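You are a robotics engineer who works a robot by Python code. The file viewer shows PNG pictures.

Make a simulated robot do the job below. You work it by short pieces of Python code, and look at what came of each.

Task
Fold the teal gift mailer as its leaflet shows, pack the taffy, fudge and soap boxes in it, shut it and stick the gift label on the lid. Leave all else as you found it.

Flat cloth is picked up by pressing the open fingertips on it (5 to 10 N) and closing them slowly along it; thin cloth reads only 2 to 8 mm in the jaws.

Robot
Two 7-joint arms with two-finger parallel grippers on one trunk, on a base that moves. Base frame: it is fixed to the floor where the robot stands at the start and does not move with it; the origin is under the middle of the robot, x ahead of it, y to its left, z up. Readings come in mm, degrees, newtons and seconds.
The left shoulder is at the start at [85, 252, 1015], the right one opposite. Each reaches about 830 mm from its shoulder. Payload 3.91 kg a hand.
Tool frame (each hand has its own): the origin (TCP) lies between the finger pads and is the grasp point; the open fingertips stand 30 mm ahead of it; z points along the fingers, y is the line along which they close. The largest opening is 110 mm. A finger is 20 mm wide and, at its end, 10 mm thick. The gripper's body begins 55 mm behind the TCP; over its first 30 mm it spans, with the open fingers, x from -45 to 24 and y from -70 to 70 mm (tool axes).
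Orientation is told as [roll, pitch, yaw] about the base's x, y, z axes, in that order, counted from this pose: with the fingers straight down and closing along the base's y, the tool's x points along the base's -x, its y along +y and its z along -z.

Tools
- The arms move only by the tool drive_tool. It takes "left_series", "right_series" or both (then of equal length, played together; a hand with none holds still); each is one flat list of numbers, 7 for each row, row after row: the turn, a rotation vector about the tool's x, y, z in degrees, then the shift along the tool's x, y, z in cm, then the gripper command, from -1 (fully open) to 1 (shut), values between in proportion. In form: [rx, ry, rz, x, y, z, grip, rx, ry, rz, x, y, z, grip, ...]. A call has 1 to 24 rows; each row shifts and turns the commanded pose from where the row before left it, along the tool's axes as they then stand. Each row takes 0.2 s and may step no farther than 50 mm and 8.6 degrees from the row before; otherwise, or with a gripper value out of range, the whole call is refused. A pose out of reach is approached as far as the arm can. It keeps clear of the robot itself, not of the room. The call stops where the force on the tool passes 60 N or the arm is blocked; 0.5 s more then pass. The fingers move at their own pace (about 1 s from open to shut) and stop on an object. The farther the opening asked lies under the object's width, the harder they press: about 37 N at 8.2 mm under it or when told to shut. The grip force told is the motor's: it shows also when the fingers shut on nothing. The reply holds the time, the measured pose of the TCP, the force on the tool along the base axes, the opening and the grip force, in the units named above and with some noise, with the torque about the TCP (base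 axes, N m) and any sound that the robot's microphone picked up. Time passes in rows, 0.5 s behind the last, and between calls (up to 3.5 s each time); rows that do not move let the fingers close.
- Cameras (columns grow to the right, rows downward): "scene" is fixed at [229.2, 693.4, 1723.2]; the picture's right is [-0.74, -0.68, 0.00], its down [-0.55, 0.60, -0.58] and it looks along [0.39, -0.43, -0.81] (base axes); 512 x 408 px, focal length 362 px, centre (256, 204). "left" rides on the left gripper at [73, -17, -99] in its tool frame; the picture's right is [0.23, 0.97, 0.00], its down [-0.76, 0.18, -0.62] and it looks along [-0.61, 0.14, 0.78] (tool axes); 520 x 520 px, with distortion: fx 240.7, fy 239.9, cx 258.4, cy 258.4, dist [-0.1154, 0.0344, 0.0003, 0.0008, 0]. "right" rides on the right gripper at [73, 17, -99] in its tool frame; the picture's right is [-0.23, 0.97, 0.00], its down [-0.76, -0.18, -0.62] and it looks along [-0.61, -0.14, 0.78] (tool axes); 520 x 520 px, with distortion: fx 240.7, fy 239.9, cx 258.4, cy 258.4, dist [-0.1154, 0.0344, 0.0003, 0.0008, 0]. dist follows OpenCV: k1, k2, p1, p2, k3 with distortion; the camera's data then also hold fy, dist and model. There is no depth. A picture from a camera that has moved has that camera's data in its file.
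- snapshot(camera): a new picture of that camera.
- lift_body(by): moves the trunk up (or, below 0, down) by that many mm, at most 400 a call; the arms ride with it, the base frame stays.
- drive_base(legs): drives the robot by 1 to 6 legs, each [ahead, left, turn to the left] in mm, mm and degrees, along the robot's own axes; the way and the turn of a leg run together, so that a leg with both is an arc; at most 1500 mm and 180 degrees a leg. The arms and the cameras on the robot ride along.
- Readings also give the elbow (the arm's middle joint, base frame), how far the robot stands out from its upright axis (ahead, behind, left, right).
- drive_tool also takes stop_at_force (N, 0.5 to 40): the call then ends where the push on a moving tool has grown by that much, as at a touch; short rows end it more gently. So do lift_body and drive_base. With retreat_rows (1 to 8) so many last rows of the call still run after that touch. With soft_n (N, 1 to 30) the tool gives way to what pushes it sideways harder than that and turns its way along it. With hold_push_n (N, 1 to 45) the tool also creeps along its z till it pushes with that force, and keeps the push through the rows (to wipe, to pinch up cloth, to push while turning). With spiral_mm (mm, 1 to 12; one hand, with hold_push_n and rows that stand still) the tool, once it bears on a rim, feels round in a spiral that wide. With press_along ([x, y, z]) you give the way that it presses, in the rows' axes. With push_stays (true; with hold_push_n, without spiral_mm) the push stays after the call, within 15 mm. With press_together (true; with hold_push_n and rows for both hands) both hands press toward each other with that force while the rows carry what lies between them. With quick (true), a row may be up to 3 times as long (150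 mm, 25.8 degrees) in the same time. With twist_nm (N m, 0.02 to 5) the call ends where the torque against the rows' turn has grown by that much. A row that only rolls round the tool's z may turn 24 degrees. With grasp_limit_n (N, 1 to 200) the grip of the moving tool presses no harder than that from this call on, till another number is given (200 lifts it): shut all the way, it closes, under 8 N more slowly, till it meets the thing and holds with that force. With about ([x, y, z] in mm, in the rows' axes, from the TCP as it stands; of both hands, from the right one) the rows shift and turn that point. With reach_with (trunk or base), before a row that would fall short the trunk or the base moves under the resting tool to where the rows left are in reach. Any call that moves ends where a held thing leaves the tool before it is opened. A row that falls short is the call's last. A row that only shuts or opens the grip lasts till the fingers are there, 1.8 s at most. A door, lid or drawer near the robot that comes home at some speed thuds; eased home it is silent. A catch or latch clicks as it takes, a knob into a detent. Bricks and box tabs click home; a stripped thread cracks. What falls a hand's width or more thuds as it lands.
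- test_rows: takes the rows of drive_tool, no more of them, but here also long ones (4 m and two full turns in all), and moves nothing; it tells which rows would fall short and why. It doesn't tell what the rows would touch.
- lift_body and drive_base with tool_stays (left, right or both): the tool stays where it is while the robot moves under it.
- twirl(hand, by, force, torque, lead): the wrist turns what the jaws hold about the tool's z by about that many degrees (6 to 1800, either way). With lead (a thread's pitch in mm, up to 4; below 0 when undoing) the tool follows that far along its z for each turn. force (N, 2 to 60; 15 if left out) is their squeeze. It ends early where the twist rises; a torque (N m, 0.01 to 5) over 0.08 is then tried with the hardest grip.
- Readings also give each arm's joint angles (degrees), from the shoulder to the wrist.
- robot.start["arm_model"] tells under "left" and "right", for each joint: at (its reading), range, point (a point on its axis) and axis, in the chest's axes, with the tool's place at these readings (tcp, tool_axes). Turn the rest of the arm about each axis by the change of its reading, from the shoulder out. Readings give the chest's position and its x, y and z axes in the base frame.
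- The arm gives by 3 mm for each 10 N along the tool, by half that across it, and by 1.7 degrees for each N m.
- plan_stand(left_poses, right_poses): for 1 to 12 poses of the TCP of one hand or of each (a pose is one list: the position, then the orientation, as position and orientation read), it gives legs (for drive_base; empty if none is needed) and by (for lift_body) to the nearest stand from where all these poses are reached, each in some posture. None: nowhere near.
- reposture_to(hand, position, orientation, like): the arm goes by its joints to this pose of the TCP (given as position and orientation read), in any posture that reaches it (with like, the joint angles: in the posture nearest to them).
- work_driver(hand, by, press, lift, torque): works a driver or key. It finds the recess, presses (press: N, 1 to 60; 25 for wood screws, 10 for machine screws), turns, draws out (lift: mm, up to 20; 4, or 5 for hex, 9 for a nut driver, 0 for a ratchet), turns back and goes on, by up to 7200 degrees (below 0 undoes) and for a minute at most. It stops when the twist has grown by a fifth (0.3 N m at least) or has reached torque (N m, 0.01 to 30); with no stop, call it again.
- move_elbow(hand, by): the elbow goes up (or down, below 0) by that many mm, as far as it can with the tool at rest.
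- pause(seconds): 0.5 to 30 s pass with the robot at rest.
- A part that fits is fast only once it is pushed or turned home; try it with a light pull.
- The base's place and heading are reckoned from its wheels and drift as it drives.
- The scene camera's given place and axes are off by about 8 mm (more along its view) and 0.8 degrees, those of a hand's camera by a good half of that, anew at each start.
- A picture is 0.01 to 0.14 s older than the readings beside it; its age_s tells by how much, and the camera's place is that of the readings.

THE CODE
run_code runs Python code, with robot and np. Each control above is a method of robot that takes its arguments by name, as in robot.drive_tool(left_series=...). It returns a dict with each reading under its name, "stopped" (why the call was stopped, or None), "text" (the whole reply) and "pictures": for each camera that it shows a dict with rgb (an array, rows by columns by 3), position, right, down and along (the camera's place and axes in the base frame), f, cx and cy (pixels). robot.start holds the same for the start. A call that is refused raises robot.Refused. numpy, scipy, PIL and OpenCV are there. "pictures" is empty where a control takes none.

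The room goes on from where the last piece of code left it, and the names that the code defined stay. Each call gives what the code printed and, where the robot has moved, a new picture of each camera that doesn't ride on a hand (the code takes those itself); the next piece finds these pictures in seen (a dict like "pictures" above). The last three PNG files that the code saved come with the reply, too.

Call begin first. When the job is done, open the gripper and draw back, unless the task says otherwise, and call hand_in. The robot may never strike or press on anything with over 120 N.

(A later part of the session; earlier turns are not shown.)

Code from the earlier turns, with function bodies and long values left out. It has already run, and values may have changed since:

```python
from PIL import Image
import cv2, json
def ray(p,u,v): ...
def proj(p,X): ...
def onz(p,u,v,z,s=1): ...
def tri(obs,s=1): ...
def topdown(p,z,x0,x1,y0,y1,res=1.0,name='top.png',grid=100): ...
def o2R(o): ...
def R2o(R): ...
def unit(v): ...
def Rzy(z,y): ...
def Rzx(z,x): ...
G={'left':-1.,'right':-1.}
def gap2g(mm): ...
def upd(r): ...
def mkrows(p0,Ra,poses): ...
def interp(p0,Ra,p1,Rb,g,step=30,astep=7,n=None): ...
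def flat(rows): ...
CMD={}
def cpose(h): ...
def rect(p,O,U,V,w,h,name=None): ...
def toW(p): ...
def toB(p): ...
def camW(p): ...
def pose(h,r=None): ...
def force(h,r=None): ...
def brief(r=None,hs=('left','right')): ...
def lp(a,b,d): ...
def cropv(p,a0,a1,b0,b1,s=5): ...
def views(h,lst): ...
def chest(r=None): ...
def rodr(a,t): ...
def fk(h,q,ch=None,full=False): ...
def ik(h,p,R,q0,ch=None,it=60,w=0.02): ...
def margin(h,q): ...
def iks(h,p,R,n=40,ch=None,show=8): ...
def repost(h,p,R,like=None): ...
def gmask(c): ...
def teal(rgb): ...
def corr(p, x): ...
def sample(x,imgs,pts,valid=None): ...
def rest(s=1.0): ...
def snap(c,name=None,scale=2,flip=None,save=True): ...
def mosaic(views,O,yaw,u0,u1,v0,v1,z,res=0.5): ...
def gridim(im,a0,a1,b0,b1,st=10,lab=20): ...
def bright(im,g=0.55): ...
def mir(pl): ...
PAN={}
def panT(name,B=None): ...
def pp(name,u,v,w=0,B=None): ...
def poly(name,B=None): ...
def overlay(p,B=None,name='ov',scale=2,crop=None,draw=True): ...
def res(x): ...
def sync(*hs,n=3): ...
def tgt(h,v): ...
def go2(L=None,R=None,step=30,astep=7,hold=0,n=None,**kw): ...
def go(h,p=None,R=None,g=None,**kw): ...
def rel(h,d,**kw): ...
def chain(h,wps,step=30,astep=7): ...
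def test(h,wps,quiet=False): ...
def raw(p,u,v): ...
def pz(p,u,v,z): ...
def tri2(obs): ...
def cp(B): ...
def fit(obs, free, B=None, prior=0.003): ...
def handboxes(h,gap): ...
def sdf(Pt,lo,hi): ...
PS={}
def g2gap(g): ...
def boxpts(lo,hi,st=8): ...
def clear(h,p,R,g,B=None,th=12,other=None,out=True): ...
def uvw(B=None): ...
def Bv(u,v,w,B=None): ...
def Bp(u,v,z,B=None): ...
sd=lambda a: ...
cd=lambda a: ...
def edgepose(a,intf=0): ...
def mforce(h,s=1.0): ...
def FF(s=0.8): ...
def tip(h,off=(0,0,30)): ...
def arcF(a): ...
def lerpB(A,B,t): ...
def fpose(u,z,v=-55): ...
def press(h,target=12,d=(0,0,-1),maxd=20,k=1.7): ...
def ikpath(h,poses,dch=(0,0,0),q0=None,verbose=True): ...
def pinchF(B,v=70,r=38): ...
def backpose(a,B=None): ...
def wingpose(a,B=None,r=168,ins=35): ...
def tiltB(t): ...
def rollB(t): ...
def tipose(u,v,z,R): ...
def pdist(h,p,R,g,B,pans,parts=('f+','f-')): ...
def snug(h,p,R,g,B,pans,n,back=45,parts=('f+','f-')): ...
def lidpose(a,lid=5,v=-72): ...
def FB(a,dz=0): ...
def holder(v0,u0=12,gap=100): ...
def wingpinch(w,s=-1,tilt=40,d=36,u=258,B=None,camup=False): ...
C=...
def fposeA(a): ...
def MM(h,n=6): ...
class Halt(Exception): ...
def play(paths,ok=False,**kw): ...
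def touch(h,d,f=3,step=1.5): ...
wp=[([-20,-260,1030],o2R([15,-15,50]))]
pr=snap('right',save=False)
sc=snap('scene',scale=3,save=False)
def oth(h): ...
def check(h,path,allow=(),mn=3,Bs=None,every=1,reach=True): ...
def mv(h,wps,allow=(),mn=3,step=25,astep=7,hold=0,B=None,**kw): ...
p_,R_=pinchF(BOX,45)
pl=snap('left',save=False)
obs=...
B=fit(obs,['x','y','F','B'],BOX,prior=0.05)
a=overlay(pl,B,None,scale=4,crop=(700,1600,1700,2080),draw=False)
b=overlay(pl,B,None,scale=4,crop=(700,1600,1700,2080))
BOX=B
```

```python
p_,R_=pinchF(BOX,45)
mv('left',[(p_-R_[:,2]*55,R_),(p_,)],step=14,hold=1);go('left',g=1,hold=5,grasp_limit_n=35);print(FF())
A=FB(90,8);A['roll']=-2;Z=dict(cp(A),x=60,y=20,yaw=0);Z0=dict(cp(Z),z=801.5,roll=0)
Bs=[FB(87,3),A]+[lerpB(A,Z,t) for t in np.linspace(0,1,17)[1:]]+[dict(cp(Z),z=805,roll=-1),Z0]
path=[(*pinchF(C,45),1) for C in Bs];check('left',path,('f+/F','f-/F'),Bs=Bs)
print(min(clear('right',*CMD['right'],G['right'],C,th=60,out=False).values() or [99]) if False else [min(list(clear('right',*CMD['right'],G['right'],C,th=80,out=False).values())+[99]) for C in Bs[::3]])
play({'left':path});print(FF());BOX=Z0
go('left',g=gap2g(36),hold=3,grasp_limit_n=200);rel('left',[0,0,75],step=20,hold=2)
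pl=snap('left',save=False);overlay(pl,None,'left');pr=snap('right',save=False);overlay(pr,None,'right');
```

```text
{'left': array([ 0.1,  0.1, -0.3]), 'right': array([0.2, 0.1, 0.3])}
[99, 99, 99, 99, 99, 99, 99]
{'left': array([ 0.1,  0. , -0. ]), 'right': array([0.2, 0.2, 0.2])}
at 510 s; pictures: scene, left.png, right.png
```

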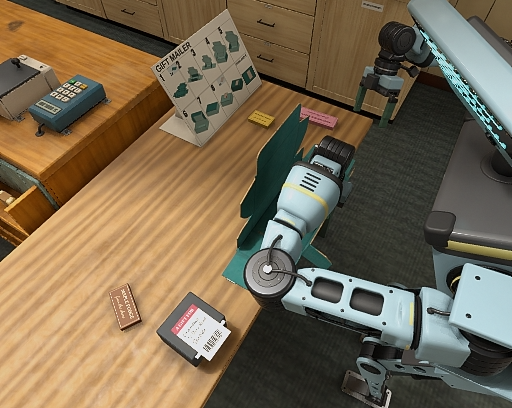

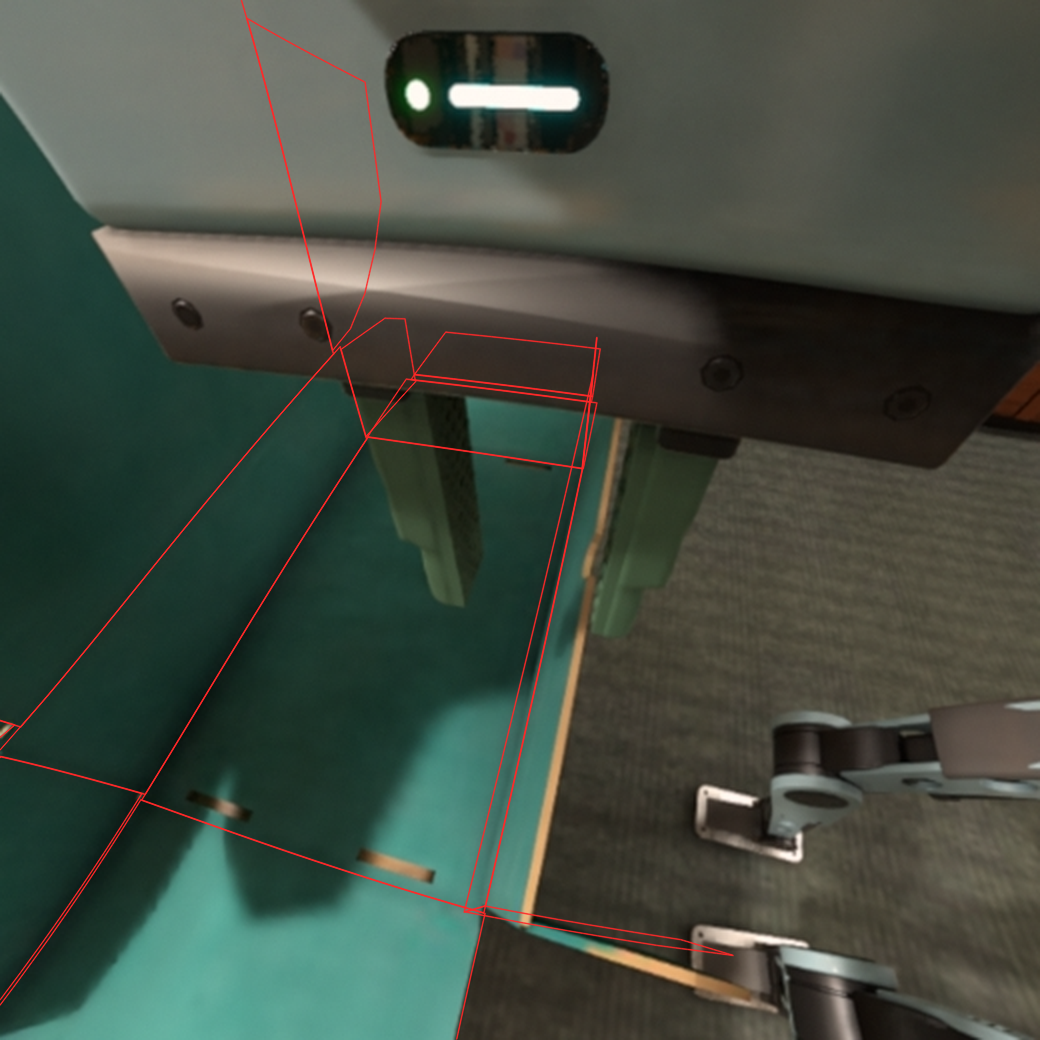

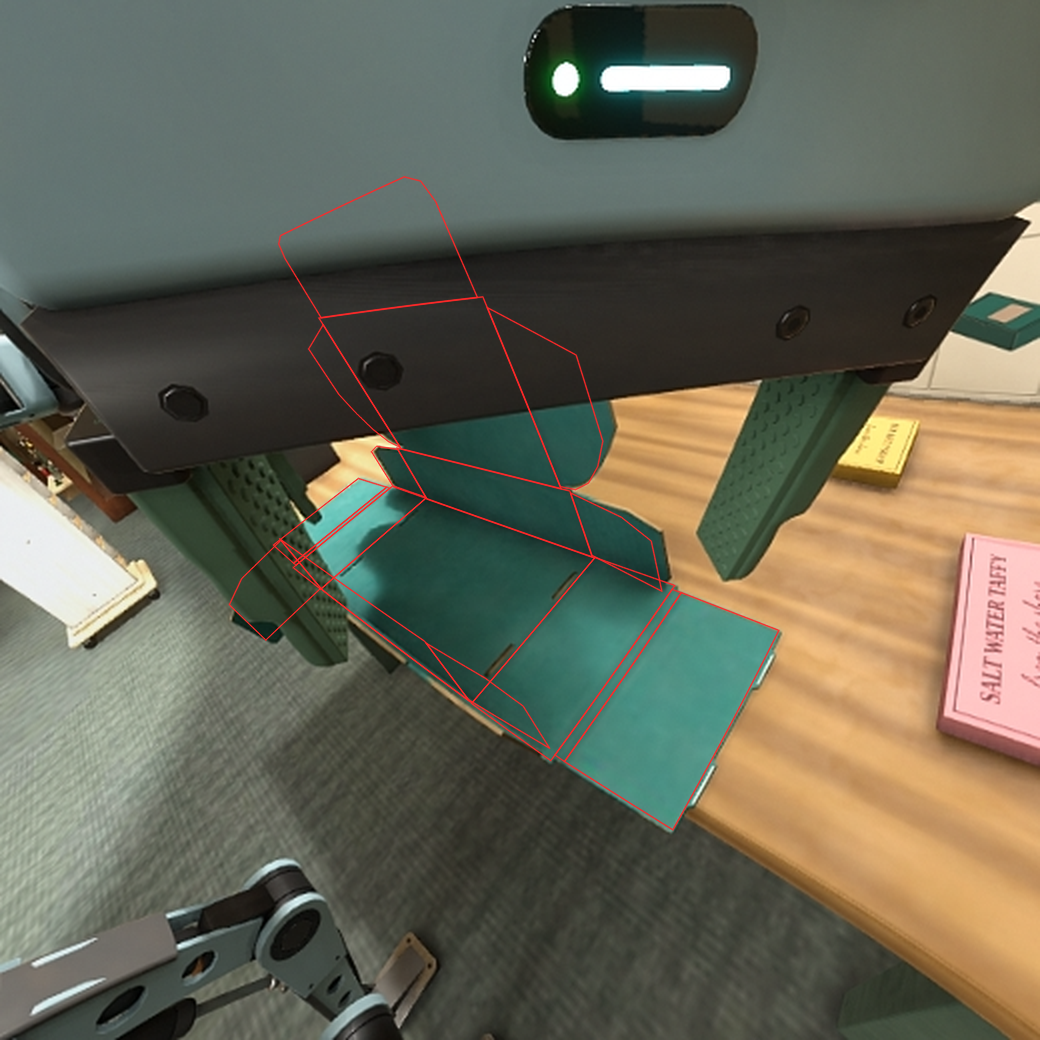

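```python
obs=[(pl,'floor',60,122,189,795),(pl,'floor',27,122,250,816),(pl,'floor',-27,122,359,853),(pl,'floor',-60,122,433,878),(pl,'F',-160.5,126,526,924,0),(pl,'B',160.5,126,4,738,0),(pl,'eFL',-154.5,178,712,985,0),
(pr,'IR',75.5,-291,781,631),(pr,'IR',-75.5,-291,672,832),(pr,'floor',60,-122,575,572),(pr,'floor',-60,-122,486,675),(pr,'eFR',-154.5,-178,502,733,0),(pr,'eBR',142,-202.5,663,533,0),(pr,'IL',75.5,291,358,479),(pr,'wR',230,-187,617,427,0)]
BOX['a'].update(F=76,eFL=-85,eBR=0,wR=3,eFR=0)
BOX=fit(obs,['x','y','yaw','B','F','eFL','eBR','wR'],BOX,prior=0.05)
r=upd(robot.drive_base(legs=[[-35,-25,0]]));print(r['robot x, y, heading'],chest()[0]);sync()
HL=holder(48)
mv('left',[(HL[0]+[-60,0,150],HL[1],HL[2]),(HL[0]+[0,0,100],)],hold=1)
pl=snap('left',save=False);overlay(pl,None,'left');
```

```text
{'x': 60.0, 'y': 17.4, 'yaw': -0.0, 'B': 91.4, 'F': 76.3, 'eFL': -83.8, 'eBR': 0.4, 'wR': -0.4} res [-1.1  1.4 -1.4  1.3 -2.3  1.6 -2.2  2.9 -4.1  2.5  1.2 -4.1  6.6  0.6 -0.6  0.3 -2.2  0.2 -0.7  0.  -0.3 -1.1 18.3 12.   0.6  0.4 -0.2  0.6 -0.8
 -0.7]
[56.5, 47.3, 12.1] [-419.4   32.2 1159.5]
CLEARANCE left {'wrist/tuck': (1.3, 16)}
Traceback (most recent call last):
  File "code72", line 8, in <module>
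    mv('left',[(HL[0]+[-60,0,150],HL[1],HL[2]),(HL[0]+[0,0,100],)],hold=1)
    ~~^^^^^^^^^^^^^^^^^^^^^^^^^^^^^^^^^^^^^^^^^^^^^^^^^^^^^^^^^^^^^^^^^^^^
  File "code69", line 21, in mv
    path=chain(h,wps,step,astep);check(h,path,allow,mn,B);return play({h:path+[path[-1]]*hold},**kw)
                                 ~~~~~^^^^^^^^^^^^^^^^^^^
  File "code69", line 16, in check
    if bad: print('CLEARANCE',h,bad);raise Halt()
                                     ^^^^^^^^^^^^
Halt
at 512 s; pictures: scene
```

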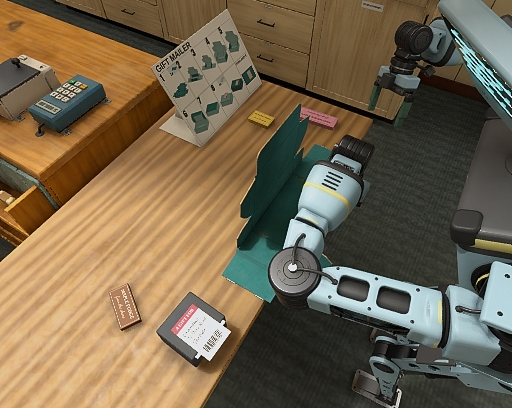

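```python
BOX['a'].update(lid=1,eFR=0,eBR=0)
def holder(v0,u0=14,gap=100,lean=5):
    R=uvw()@o2R([0,-lean,0]);return Bp(u0,v0,3)-R@np.array([10,0,30])+Bv(-10,0,0),R,gap2g(gap)
HL=holder(48)
mv('left',[(HL[0]+[-60,0,150],HL[1],HL[2]),(HL[0]+[0,0,100],),(HL[0]+[0,0,25],)]);mv('left',[(HL[0],)],allow=('/floor','/table'),step=8);print(press('left',16))
pl=snap('left',save=False);overlay(pl,None,'left')
RF=Rzy(Bv(sd(30),0,-cd(30)),Bv(-1,0,0))
mv('right',[(fposeA(62)+[-10,-60,70],RF,1),(fposeA(62),RF)])
As=list(np.arange(68,128,5))+[128,128]
path=[(fposeA(a),RF,1) for a in As];check('right',path,('/F',),Bs=[FB(a) for a in As]);check('left',[(*CMD['left'],G['left'])],('/floor','/table'),Bs=FB(130),reach=False)
play({'right':path});print(FF())
play({'right':[(fposeA(a),RF,1) for a in np.arange(123,75,-5)]});rel('right',Bv(-5,-15,25),hold=4)
pr=snap('right',save=False);BOX['a']['F']=90;overlay(pr,None,'right');
```

```text
(np.float64(16.239999999999995), 8.70823529411765)
right right hand would fall short: row 8, 9 (row 8: joint 4 at its end (1 is at the shoulder); short by 22.0 mm and 6.0 degrees; another posture of the arm reaches the last pose; with reach_with the robot looks for a place from which the rows are in reach)
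Traceback (most recent call last):
  File "code73", line 9, in <module>
    mv('right',[(fposeA(62)+[-10,-60,70],RF,1),(fposeA(62),RF)])
    ~~^^^^^^^^^^^^^^^^^^^^^^^^^^^^^^^^^^^^^^^^^^^^^^^^^^^^^^^^^^
  File "code69", line 21, in mv
    path=chain(h,wps,step,astep);check(h,path,allow,mn,B);return play({h:path+[path[-1]]*hold},**kw)
                                 ~~~~~^^^^^^^^^^^^^^^^^^^
  File "code69", line 19, in check
    if not test(h,sub,quiet=True): raise Halt()
                                   ^^^^^^^^^^^^
Halt
at 522 s; pictures: scene, left.png
```

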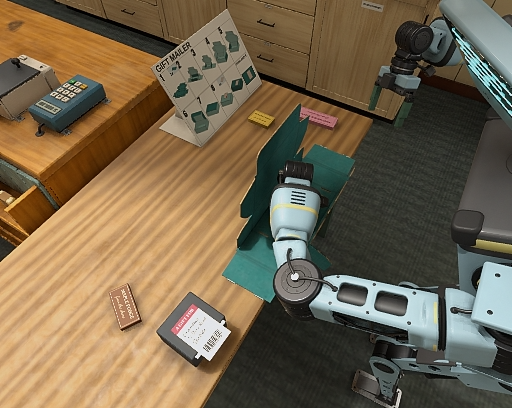

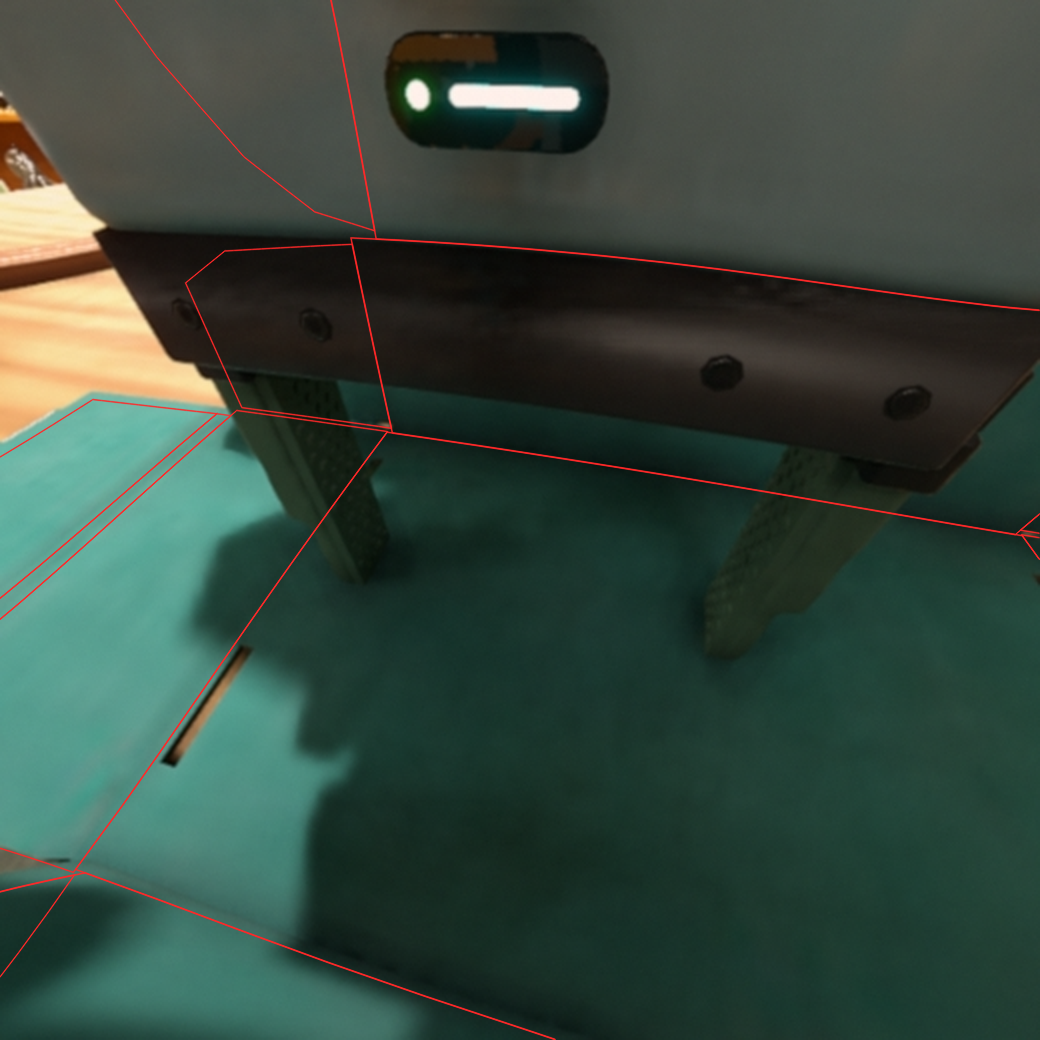

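```python
BOX['x']+=1.5
RF0=Rzy(Bv(sd(8),0,-cd(8)),Bv(-1,0,0))
mv('right',[(fposeA(62)+[-15,-70,70],RF0,1),(fposeA(62)+[-12,-10,10],RF0),(fposeA(62),RF)])
As=list(np.arange(68,128,5))+[128,128]
path=[(fposeA(a),RF,1) for a in As];check('right',path,('/F',),Bs=[FB(a) for a in As]);check('left',[(*CMD['left'],G['left'])],('/floor','/table'),Bs=FB(130),reach=False)
play({'right':path});print(FF())
play({'right':[(fposeA(a),RF,1) for a in np.arange(123,75,-5)]});rel('right',Bv(-5,-15,15),hold=4)
pr=snap('right',save=False);BOX['a']['F']=90;overlay(pr,None,'right');
```

```text
{'left': array([-0.7,  3. , 15.2]), 'right': array([-3.2, -1.4,  3. ])}
at 534 s; pictures: scene, right.png
```

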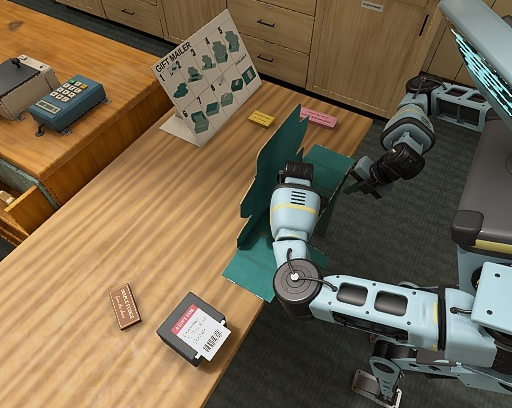

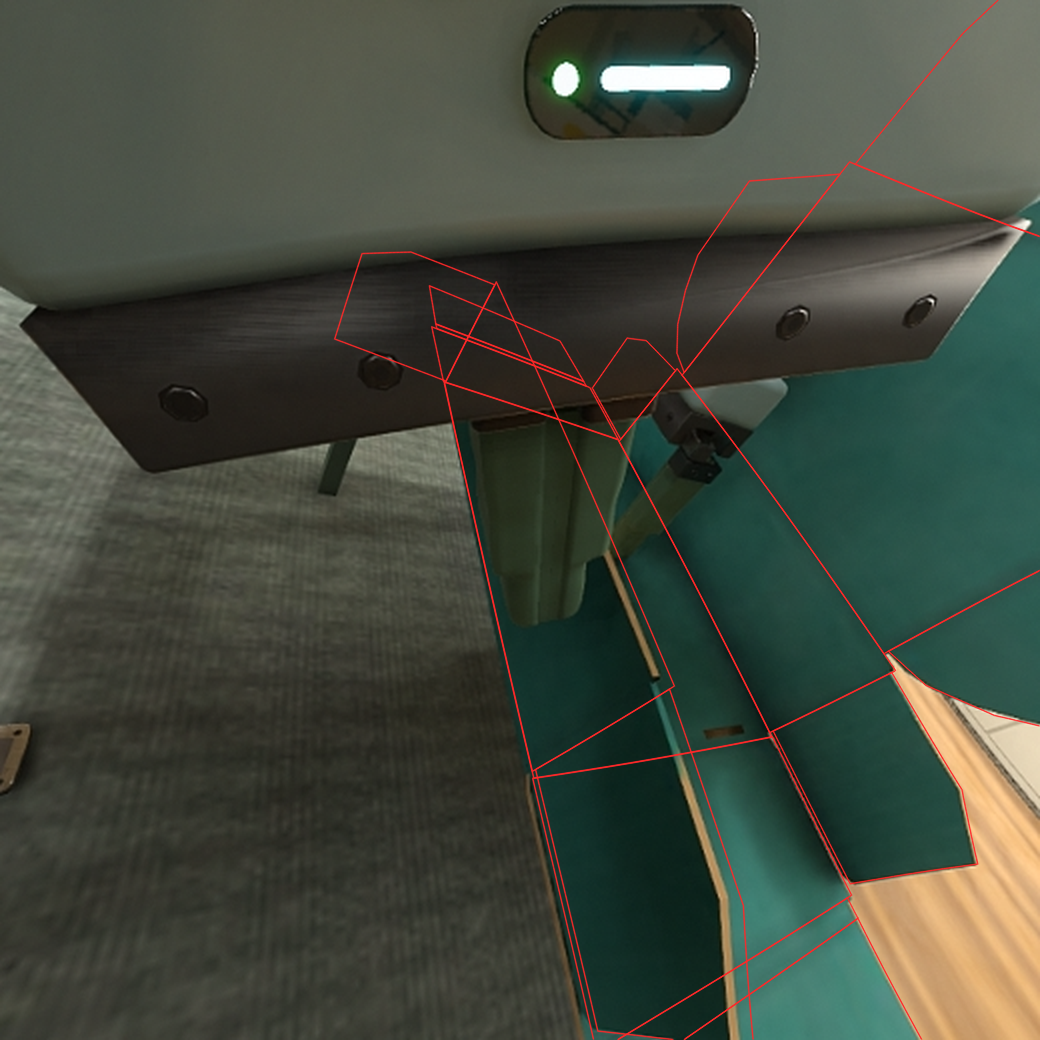

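```python
BOX['a']['F']=86.5
def AB(B=None,**k):
    C=cp(B or BOX);C['a'].update(k);return C
def earpose(n,a,r=54,z=24):
    s=1 if n[2]=='L' else -1;fr=n[1]=='F';h='left' if s==1 else 'right'
    if fr: T=np.interp(a,[-90,0,130],[10,25,28]);ln=np.interp(a,[-90,0,90,130],[0,10,5,0])
    else: T=np.interp(a,[0,60,130],[52,48,40]);ln=np.interp(a,[0,40,90,130],[-4,4,14,16])
    zt=unit([np.tan(np.radians(ln))/cd(T),-s*np.tan(np.radians(T)),-1]);R=uvw()@Rzx(zt,[-1,0,0])
    C=AB(**{n:a});nn=panT(n,C)[0][:,2];p=pp(n,(-1 if fr else 1)*(82+z),s*(126+r),0,C)-R[:,2]*30
    nn=unit(nn*[1,1,0])
    return snug(h,p,R,1,C,[n],nn,back=35),R,1
def earplan(n,a0,a1,st=8):
    As=list(np.arange(a0,a1,st))+[a1];return As,[earpose(n,a) for a in As]
for n in('eFR','eBR'):
    for a in(-12,0,45,90,128):
        p,R,g=earpose(n,a);print(n,a,np.round(uvw().T@(p+R[:,2]*30-Bp(0,0,0))),end=' ');clear('right',p,R,1,AB(**{n:max(a,0)}),other=oth('right'))
```

```text
eFR -12 [-108. -176.   25.] r {}
eFR 0 [ -95. -180.   25.] r {'f+/eFR': 0.1, 'f-/eFR': 0.3}
eFR 45 [ -55. -174.   28.] r {'f+/eFR': 0.1, 'f-/eFR': 5.9}
eFR 90 [ -30. -137.   29.] r {'f+/eFR': 0.0, 'f-/eFR': 8.9}
eFR 128 [ -32. -104.   28.] r {'f+/eFR': 0.0, 'f-/eFR': 6.8}
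eBR -12 [ 107. -176.   26.] r {}
eBR 0 [  93. -180.   25.] r {'f+/eBR': 0.2, 'f-/eBR': 0.1}
eBR 45 [  53. -174.   25.] r {'f+/eBR': 0.0, 'f-/eBR': 4.4, 'body/wR': 11.2}
eBR 90 [  27. -136.   24.] r {'f+/eBR': 0.1, 'f-/eBR': 6.6}
eBR 128 [  32. -101.   24.] r {'cam/eFR': 6.8, 'f+/eBR': 0.0, 'f-/eBR': 4.8}
at 534 s; pictures: none, as the robot has not moved
```

```python
def foldear(n,a0,a1,back=72,pre=True):
    h='left' if n[2]=='L' else 'right'
    As,path=earplan(n,a0,a1);check(h,path,('f+/'+n,'f-/'+n),mn=1,Bs=[AB(**{n:a}) for a in As])
    play({h:chain(h,[path[0]],step=10)+path[1:]+[path[-1]]});print(n,a1,FF())
    As=np.arange(a1-8,back-1,-8);play({h:[earpose(n,a) for a in As]})
    return h
p,R,_=earpose('eFR',-12)
mv('right',[(CMD['right'][0]+[-10,-50,10],RF0),(p+[-15,-10,25],R),(p,R)])
foldear('eFR',-12,126);BOX['a']['eFR']=90
mv('right',[(CMD['right'][0]+[0,-35,60],)],hold=3,allow=('eFR',))
pr=snap('right',save=False);overlay(pr,None,'right');
```

```text
eFR 126 {'left': array([-1.1,  2.7, 15.3]), 'right': array([-0.5, -1.4, -0.3])}
at 546 s; pictures: scene, right.png
```

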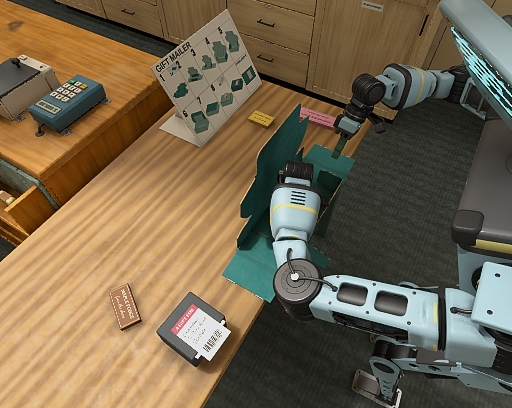

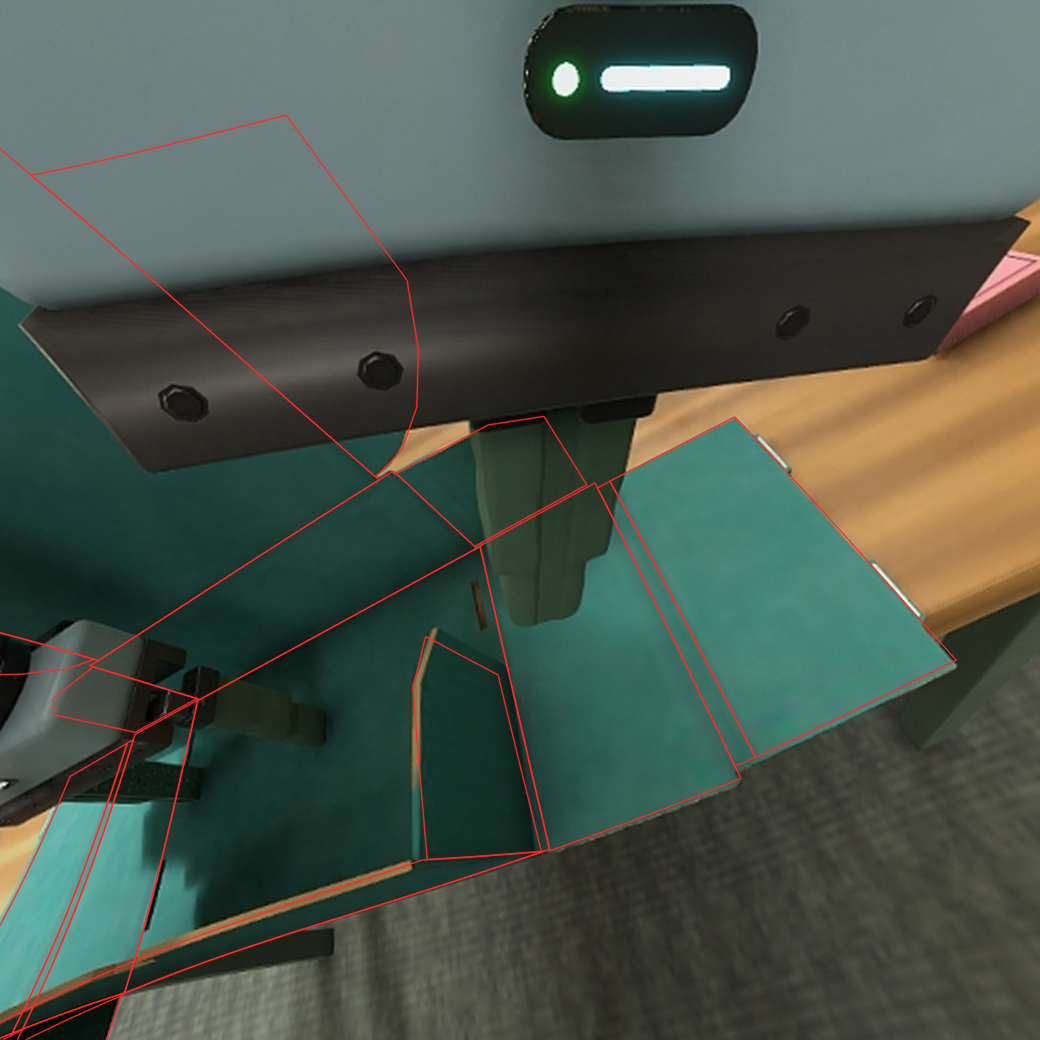

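```python
def camat(h,cpos,R):
    off=np.array([73,-17 if h=='left' else 17,-99.]);return np.array(cpos,float)-R@off
Rv=uvw()@o2R([8,12,0]);pv=camat('right',Bp(-25,-160,245),Rv)
mv('right',[(pv,Rv,-1)],hold=3,mn=2)
pr=snap('right',save=False);overlay(pr,None,'right');
```

```text
CLEARANCE right {'body/lid': (-14.0, 3), 'body/tuck': (1.1, 3), 'body/wR': (-16.8, 3)}
Traceback (most recent call last):
  File "code77", line 5, in <module>
    mv('right',[(pv,Rv,-1)],hold=3,mn=2)
    ~~^^^^^^^^^^^^^^^^^^^^^^^^^^^^^^^^^^
  File "code69", line 21, in mv
    path=chain(h,wps,step,astep);check(h,path,allow,mn,B);return play({h:path+[path[-1]]*hold},**kw)
                                 ~~~~~^^^^^^^^^^^^^^^^^^^
  File "code69", line 16, in check
    if bad: print('CLEARANCE',h,bad);raise Halt()
                                     ^^^^^^^^^^^^
Halt
at 546 s; pictures: none, as the robot has not moved
```

```python
Rv=uvw()@o2R([8,4,0]);pv=camat('right',Bp(-72,-150,235),Rv)
mv('right',[(pv,Rv,-1)],hold=3,mn=2)
pr=snap('right',save=False);overlay(pr,None,'right');
```

```text
at 548 s; pictures: scene, right.png
```

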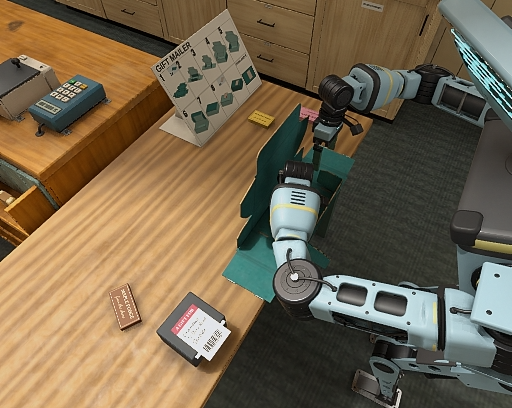

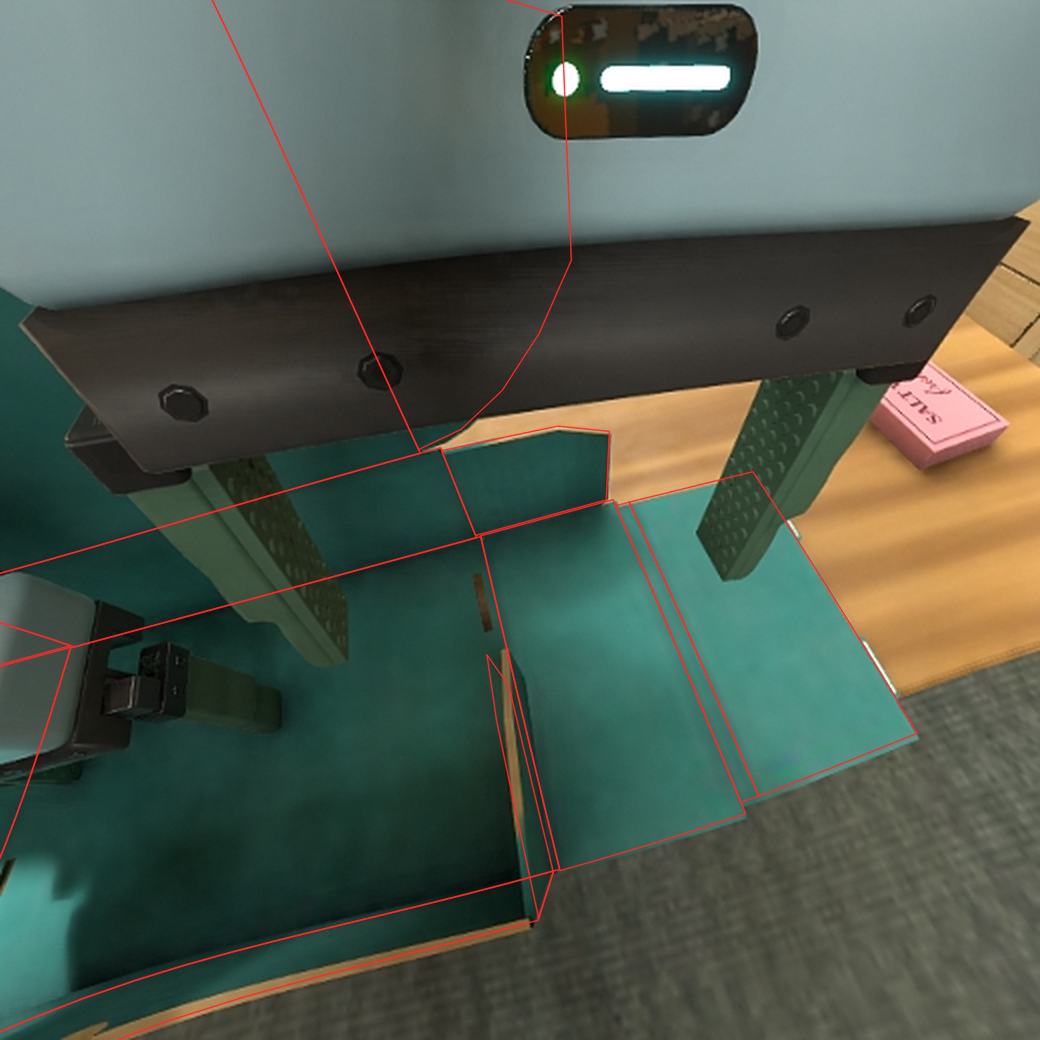

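```python
for n in('eFL','eBL','eFR','eBR'):
    par,pt,ax,pl_=PAN[n];s=np.sign(pt[1]);PAN[n]=(par,(0,s*123.5),ax,[(u,(s*123.5 if abs(v)==126 else v)) for u,v in pl_])
for n in('F','B'):
    par,pt,ax,pl_=PAN[n];PAN[n]=(par,pt,ax,[(u,np.sign(v)*123.5) for u,v in pl_])
def mkPS():
    for n,(_,_,_,pl_) in PAN.items():
        a=np.array(pl_,np.float32);us,vs=np.meshgrid(np.arange(a[:,0].min(),a[:,0].max(),4),np.arange(a[:,1].min(),a[:,1].max(),4))
        pts=[(u,v) for u,v in zip(us.ravel(),vs.ravel()) if cv2.pointPolygonTest(a,(float(u),float(v)),False)>0]
        for i in range(len(a)):
            b=a[(i+1)%len(a)];pts+=list(a[i]+np.linspace(0,1,int(np.linalg.norm(b-a[i])/2)+2)[:,None]*(b-a[i]))
        PS[n]=np.c_[np.array(pts),np.zeros(len(pts))]
mkPS()
BOX=fit([(pr,'eFR',-142,-202.5,506,651,0),(pr,'F',-160.5,-123.5,530,922,0)],['F','eFR'],BOX)
p,R,_=earpose('eFR',70)
mv('right',[(p+[0,-25,60],R,1),(p,)]);foldear('eFR',70,131);BOX['a']['eFR']=89
p,R,_=earpose('eBR',-12)
mv('right',[(CMD['right'][0]+[0,-70,45],),(p+[-70,-95,45],R),(p+[3,-85,40],R),(p+[3,-20,15],),(p,)],allow=('eFR',))
foldear('eBR',-12,131);BOX['a']['eBR']=89
mv('right',[(CMD['right'][0]+[-20,-45,50],),(pv,Rv,-1)],hold=3,allow=('eBR',),mn=2)
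pr=snap('right',save=False);overlay(pr,None,'right');
```

```text
{'F': 86.2, 'eFR': 82.9} res [ 0.5  3.3  0.8 -1.1]
CLEARANCE right {'f-/SR': (-1.3, 6), 'f-/PR': (-2.8, 6), 'f-/IR': (-0.5, 6), 'f-/table': (-1.1, 6)}
Traceback (most recent call last):
  File "code79", line 16, in <module>
    mv('right',[(p+[0,-25,60],R,1),(p,)]);foldear('eFR',70,131);BOX['a']['eFR']=89
    ~~^^^^^^^^^^^^^^^^^^^^^^^^^^^^^^^^^^^
  File "code69", line 21, in mv
    path=chain(h,wps,step,astep);check(h,path,allow,mn,B);return play({h:path+[path[-1]]*hold},**kw)
                                 ~~~~~^^^^^^^^^^^^^^^^^^^
  File "code69", line 16, in check
    if bad: print('CLEARANCE',h,bad);raise Halt()
                                     ^^^^^^^^^^^^
Halt
at 548 s; pictures: none, as the robot has not moved
```

```python
def grip(h,g,hold=4,**kw): return go(h,g=g,hold=hold,**kw)
grip('right',1)
p,R,_=earpose('eFR',70)
mv('right',[(p+[0,-25,60],R,1),(p,)]);foldear('eFR',70,131);BOX['a']['eFR']=89
p,R,_=earpose('eBR',-12)
mv('right',[(CMD['right'][0]+[0,-70,45],),(p+[-70,-95,45],R),(p+[3,-85,40],R),(p+[3,-20,15],),(p,)],allow=('eFR',))
foldear('eBR',-12,131);BOX['a']['eBR']=89
mv('right',[(CMD['right'][0]+[-20,-45,50],),(pv,Rv)],allow=('eBR',),mn=2);grip('right',-1)
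pr=snap('right',save=False);overlay(pr,None,'right');
```

```text
eFR 131 {'left': array([-0.8,  2.3, 15.7]), 'right': array([ 0.2, -1.3,  0.4])}
eBR 131 {'left': array([-3.2,  2.1, 15.6]), 'right': array([-0. , -1.2,  0.3])}
at 571 s; pictures: scene, right.png
```

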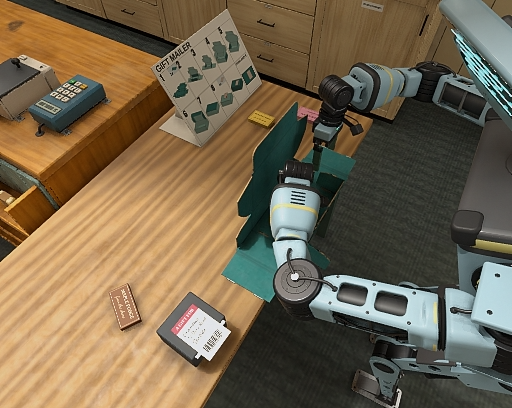

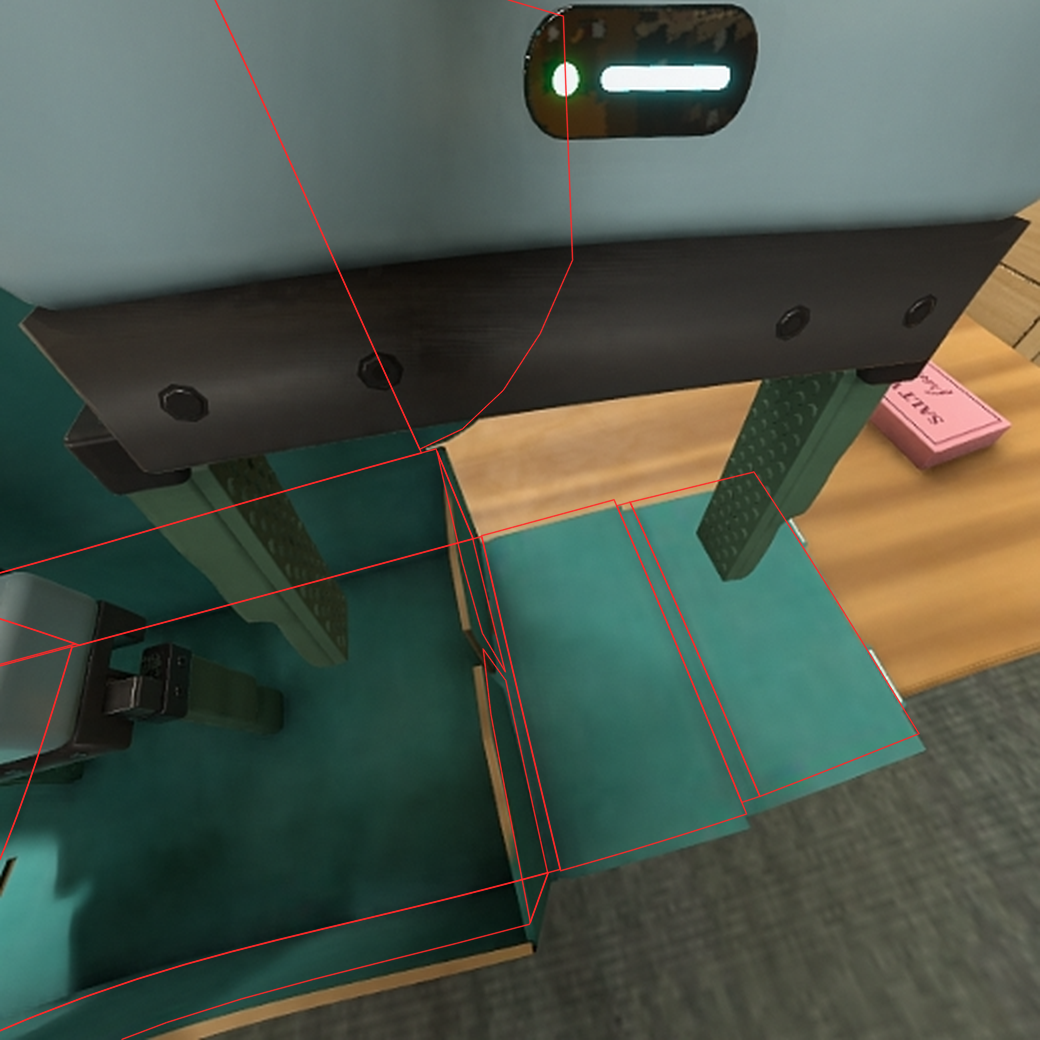

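```python
BOX=fit([(pr,'IR',-75.5,-291,924,748),(pr,'SR',-82.5,-207,749,827),(pr,'SR',82.5,-207,614,504),(pr,'SR',-82.5,-128.5,560,877),(pr,'eFR',-142,-202.5,479,668,0),(pr,'F',-160.5,-123.5,533,947,0),(pr,'eBR',142,-202.5,466,628,0),(pr,'B',160.5,-123.5,443,449,0),(pr,'floor',-60,122,2,890)],['x','y','yaw','F','eFR','B','eBR'],BOX,prior=0.3)
rel('left',[0,0,15],n=3)
Rvl=uvw()@o2R([-8,4,0]);pvl=camat('left',Bp(-72,165,235),Rvl)
mv('left',[(CMD['left'][0]+[-5,0,85],),(pvl,Rvl)],mn=2);grip('left',-1)
HR=holder(-32)
grip('right',HR[2],hold=1);mv('right',[(HR[0]+[0,0,100],HR[1]),(HR[0]+[0,0,25],)]);mv('right',[(HR[0],)],allow=('/floor','/table'),step=8);print(press('right',16))
pl=snap('left',save=False);overlay(pl,None,'left');
```

```text
{'x': 72.6, 'y': 13.1, 'yaw': -3.9, 'F': 79.6, 'eFR': 92.3, 'B': 92.5, 'eBR': 96.1} res [-2.7 -2.8  1.7  2.7 -8.5  3.   2.8  6.5  1.3  6.1  3.7 -2.9 -0.5 -1.8 -6.5  4.   4.3 -6.4]
(np.float64(16.209999999999997), 8.247058823529413)
at 585 s; pictures: scene, left.png
```

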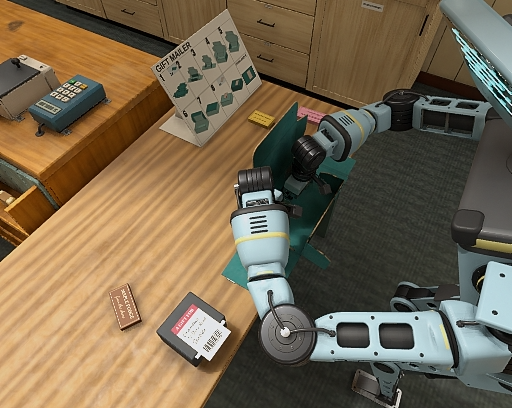

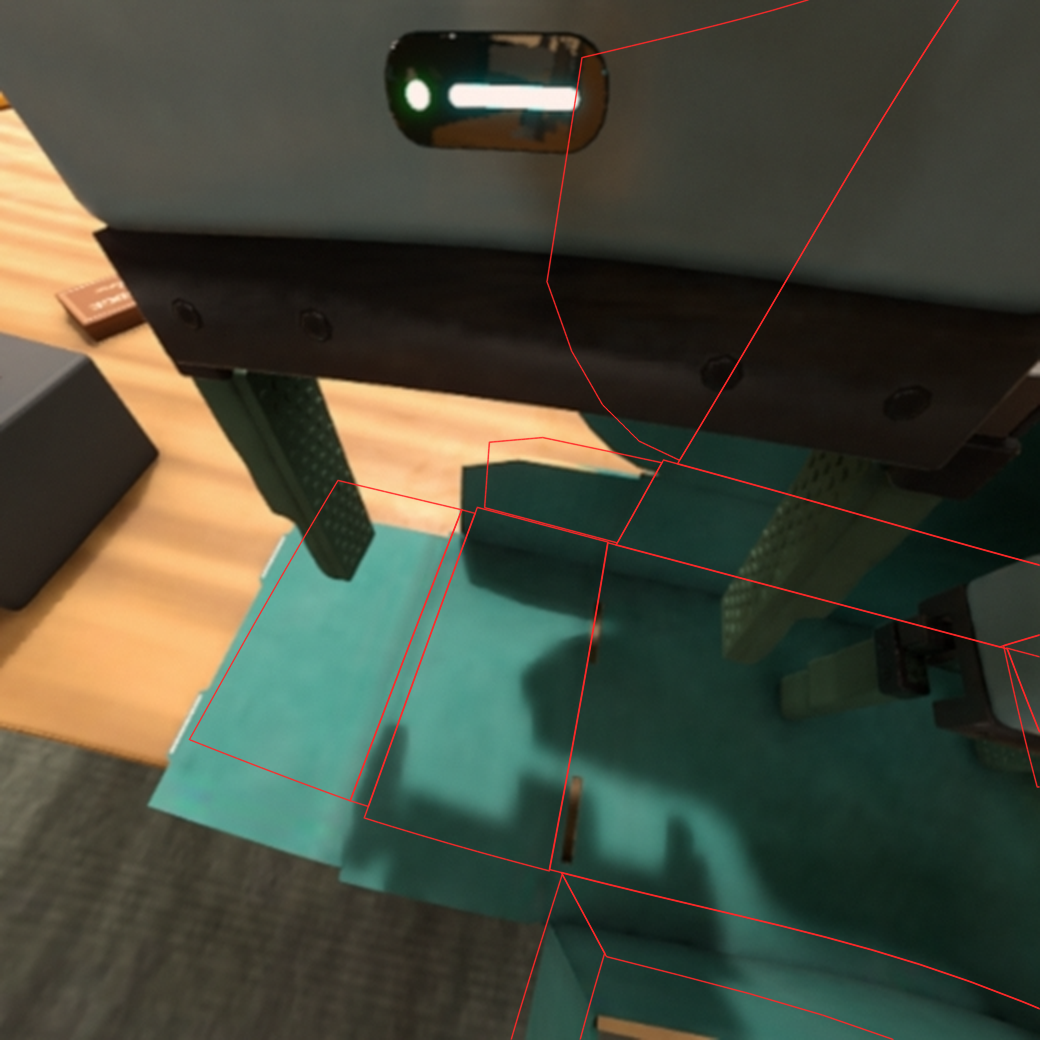

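```python
obs=[(pr,'IR',-75.5,-291,924,748),(pr,'SR',-82.5,-207,749,827),(pr,'SR',82.5,-207,614,504),(pr,'eFR',-142,-202.5,479,668,0),(pr,'F',-160.5,-123.5,533,947,0),(pr,'eBR',142,-202.5,466,628,0),(pr,'B',160.5,-123.5,443,449,0),
(pl,'IL',-75.5,291,148,805),(pl,'SL',-82.5,207,340,880),(pl,'floor',-27,122,577,777),(pl,'floor',-60,122,567,861),(pl,'floor',27,122,594,661),(pl,'F',-160.5,123.5,596,1022,0),(pl,'eBL',142,202.5,462,466,0)]
BOX=fit(obs,['x','y','yaw','F','eFR','B','eBR'],BOX,prior=0.05)
clear('right',*CMD['right'],G['right'])
for a in(-100,-80,-40,0,60,131):
    p,R,g=earpose('eFL',a);print(a,np.round(uvw().T@(p+R[:,2]*30-Bp(0,0,0))),end=' ');clear('left',p,R,1,AB(eFL=max(a,-84)),other=oth('left'))
for a in(-12,0,45,90,131):
    p,R,g=earpose('eBL',a);print(a,np.round(uvw().T@(p+R[:,2]*30-Bp(0,0,0))),end=' ');clear('left',p,R,1,AB(eFL=90,eBL=max(a,0)),other=oth('left'))
```

```text
{'x': 60.6, 'y': 17.7, 'yaw': -1.0, 'F': 84.2, 'eFR': 90.4, 'B': 88.2, 'eBR': 92.4} res [-0.6  0.1  0.7  0.4 -2.   0.2  0.8  2.9  2.7 -2.5 -0.3 -1.3  2.7  1.8 -1.5 -0.3 -1.4  0.2  0.4 -0.9  0.9 -1.   1.8 -0.8 -3.5  0.6  0.1  0.6]
r {'f+/floor': -5.2, 'f-/floor': -6.2, 'f+/table': -5.2, 'f-/table': -5.2}
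-100 [-136.   90.   20.] l {'body/other cam': 23.0}
-80 [-145.  106.   20.] l {'f+/eFL': 0.0}
-40 [-141.  149.   22.] l {'f+/eFL': 0.1, 'f-/eFL': 7.7}
0 [-96. 180.  25.] l {'f+/eFL': 0.4, 'f-/eFL': 0.0}
60 [-42. 163.  30.] l {'f+/eFL': 7.5, 'f-/eFL': 0.1}
131 [-33.  97.  30.] l {'f+/eFL': 6.1, 'f-/eFL': 0.1}
-12 [110. 176.  25.] l {}
0 [ 94. 180.  25.] l {'f+/eBL': 0.3, 'f-/eBL': 0.0}
45 [ 52. 173.  27.] l {'f+/eBL': 4.4, 'f-/eBL': 0.1, 'body/wL': 9.7}
90 [ 26. 133.  27.] l {'f+/eBL': 6.7, 'f-/eBL': 0.1}
131 [33. 95. 27.] l {'f+/eBL': 4.3, 'f-/eBL': 0.0}
at 585 s; pictures: none, as the robot has not moved
```

```python
grip('left',1)
p,R,_=earpose('eFL',-100)
mv('left',[(Bp(-140,150,170),R),(p+[0,0,85],R),(p,)],mn=2)
foldear('eFL',-100,131);BOX['a']['eFL']=89
mv('left',[(CMD['left'][0]+[0,40,60],),(pvl,Rvl)],allow=('eFL',),mn=2);grip('left',-1)
pl=snap('left',save=False);overlay(pl,None,'left');
```

```text
eFL 131 {'left': array([0.2, 1.4, 0.3]), 'right': array([-1.1, -3.6, 15.1])}
at 604 s; pictures: scene, left.png
```

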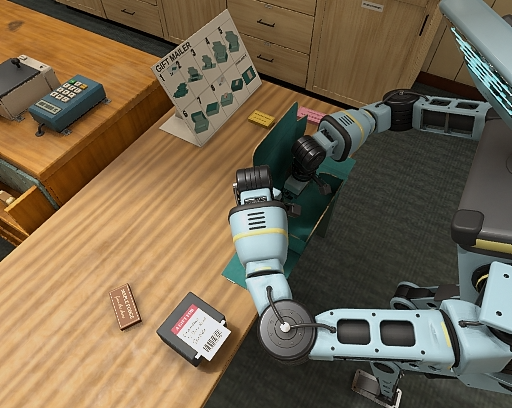

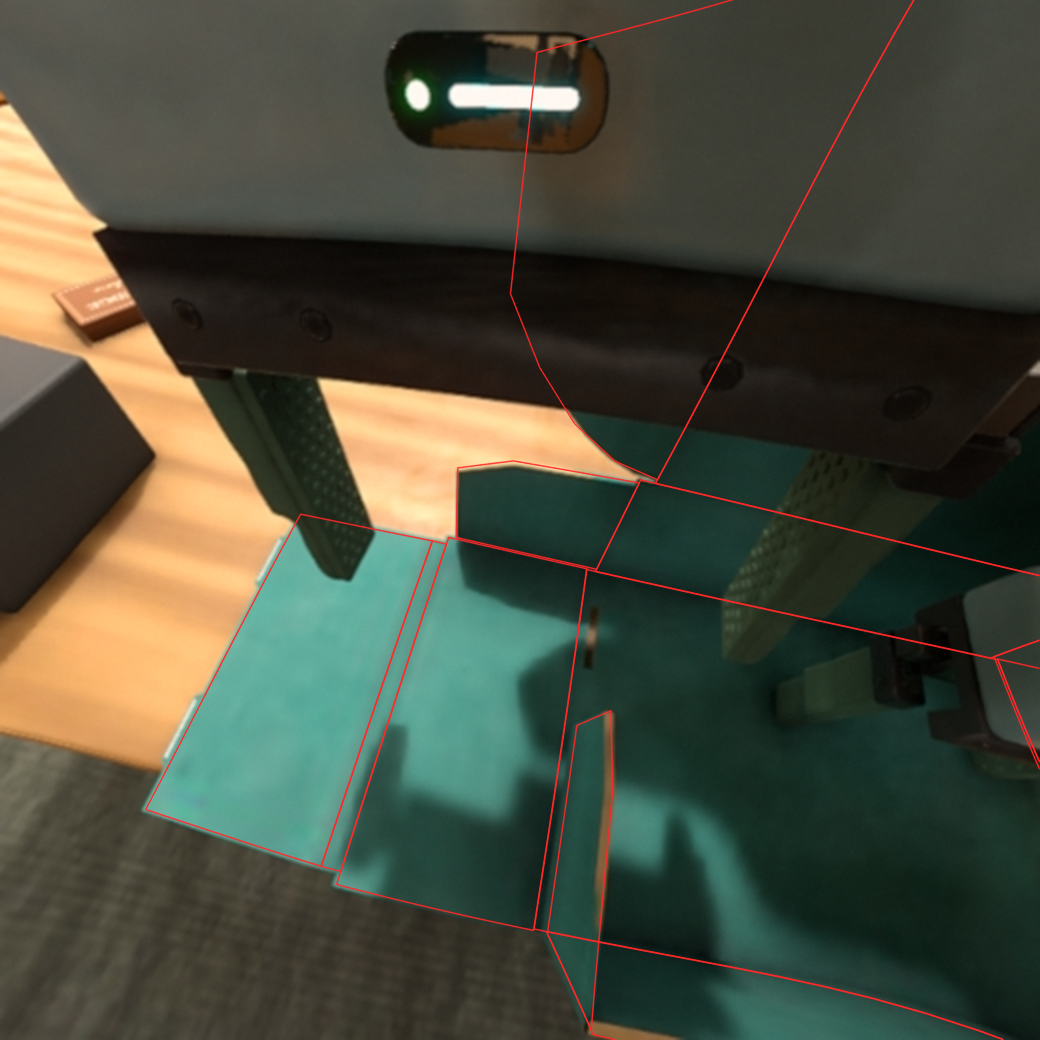

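```python
grip('left',1)
p,R,_=earpose('eBL',-12)
mv('left',[(CMD['left'][0]+[0,50,0],),(p+[-70,75,60],R),(p+[3,75,60],R),(p+[3,20,20],),(p,)])
foldear('eBL',-12,130);BOX['a']['eBL']=90
mv('left',[(CMD['left'][0]+[-20,45,50],),(pvl,Rvl)],allow=('eBL',),mn=2);grip('left',-1)
pl=snap('left',save=False);overlay(pl,None,'left');
```

```text
eBL 130 {'left': array([-0.3,  1.4,  0. ]), 'right': array([-0.8, -3.1, 15.6])}
at 621 s; pictures: scene, left.png
```

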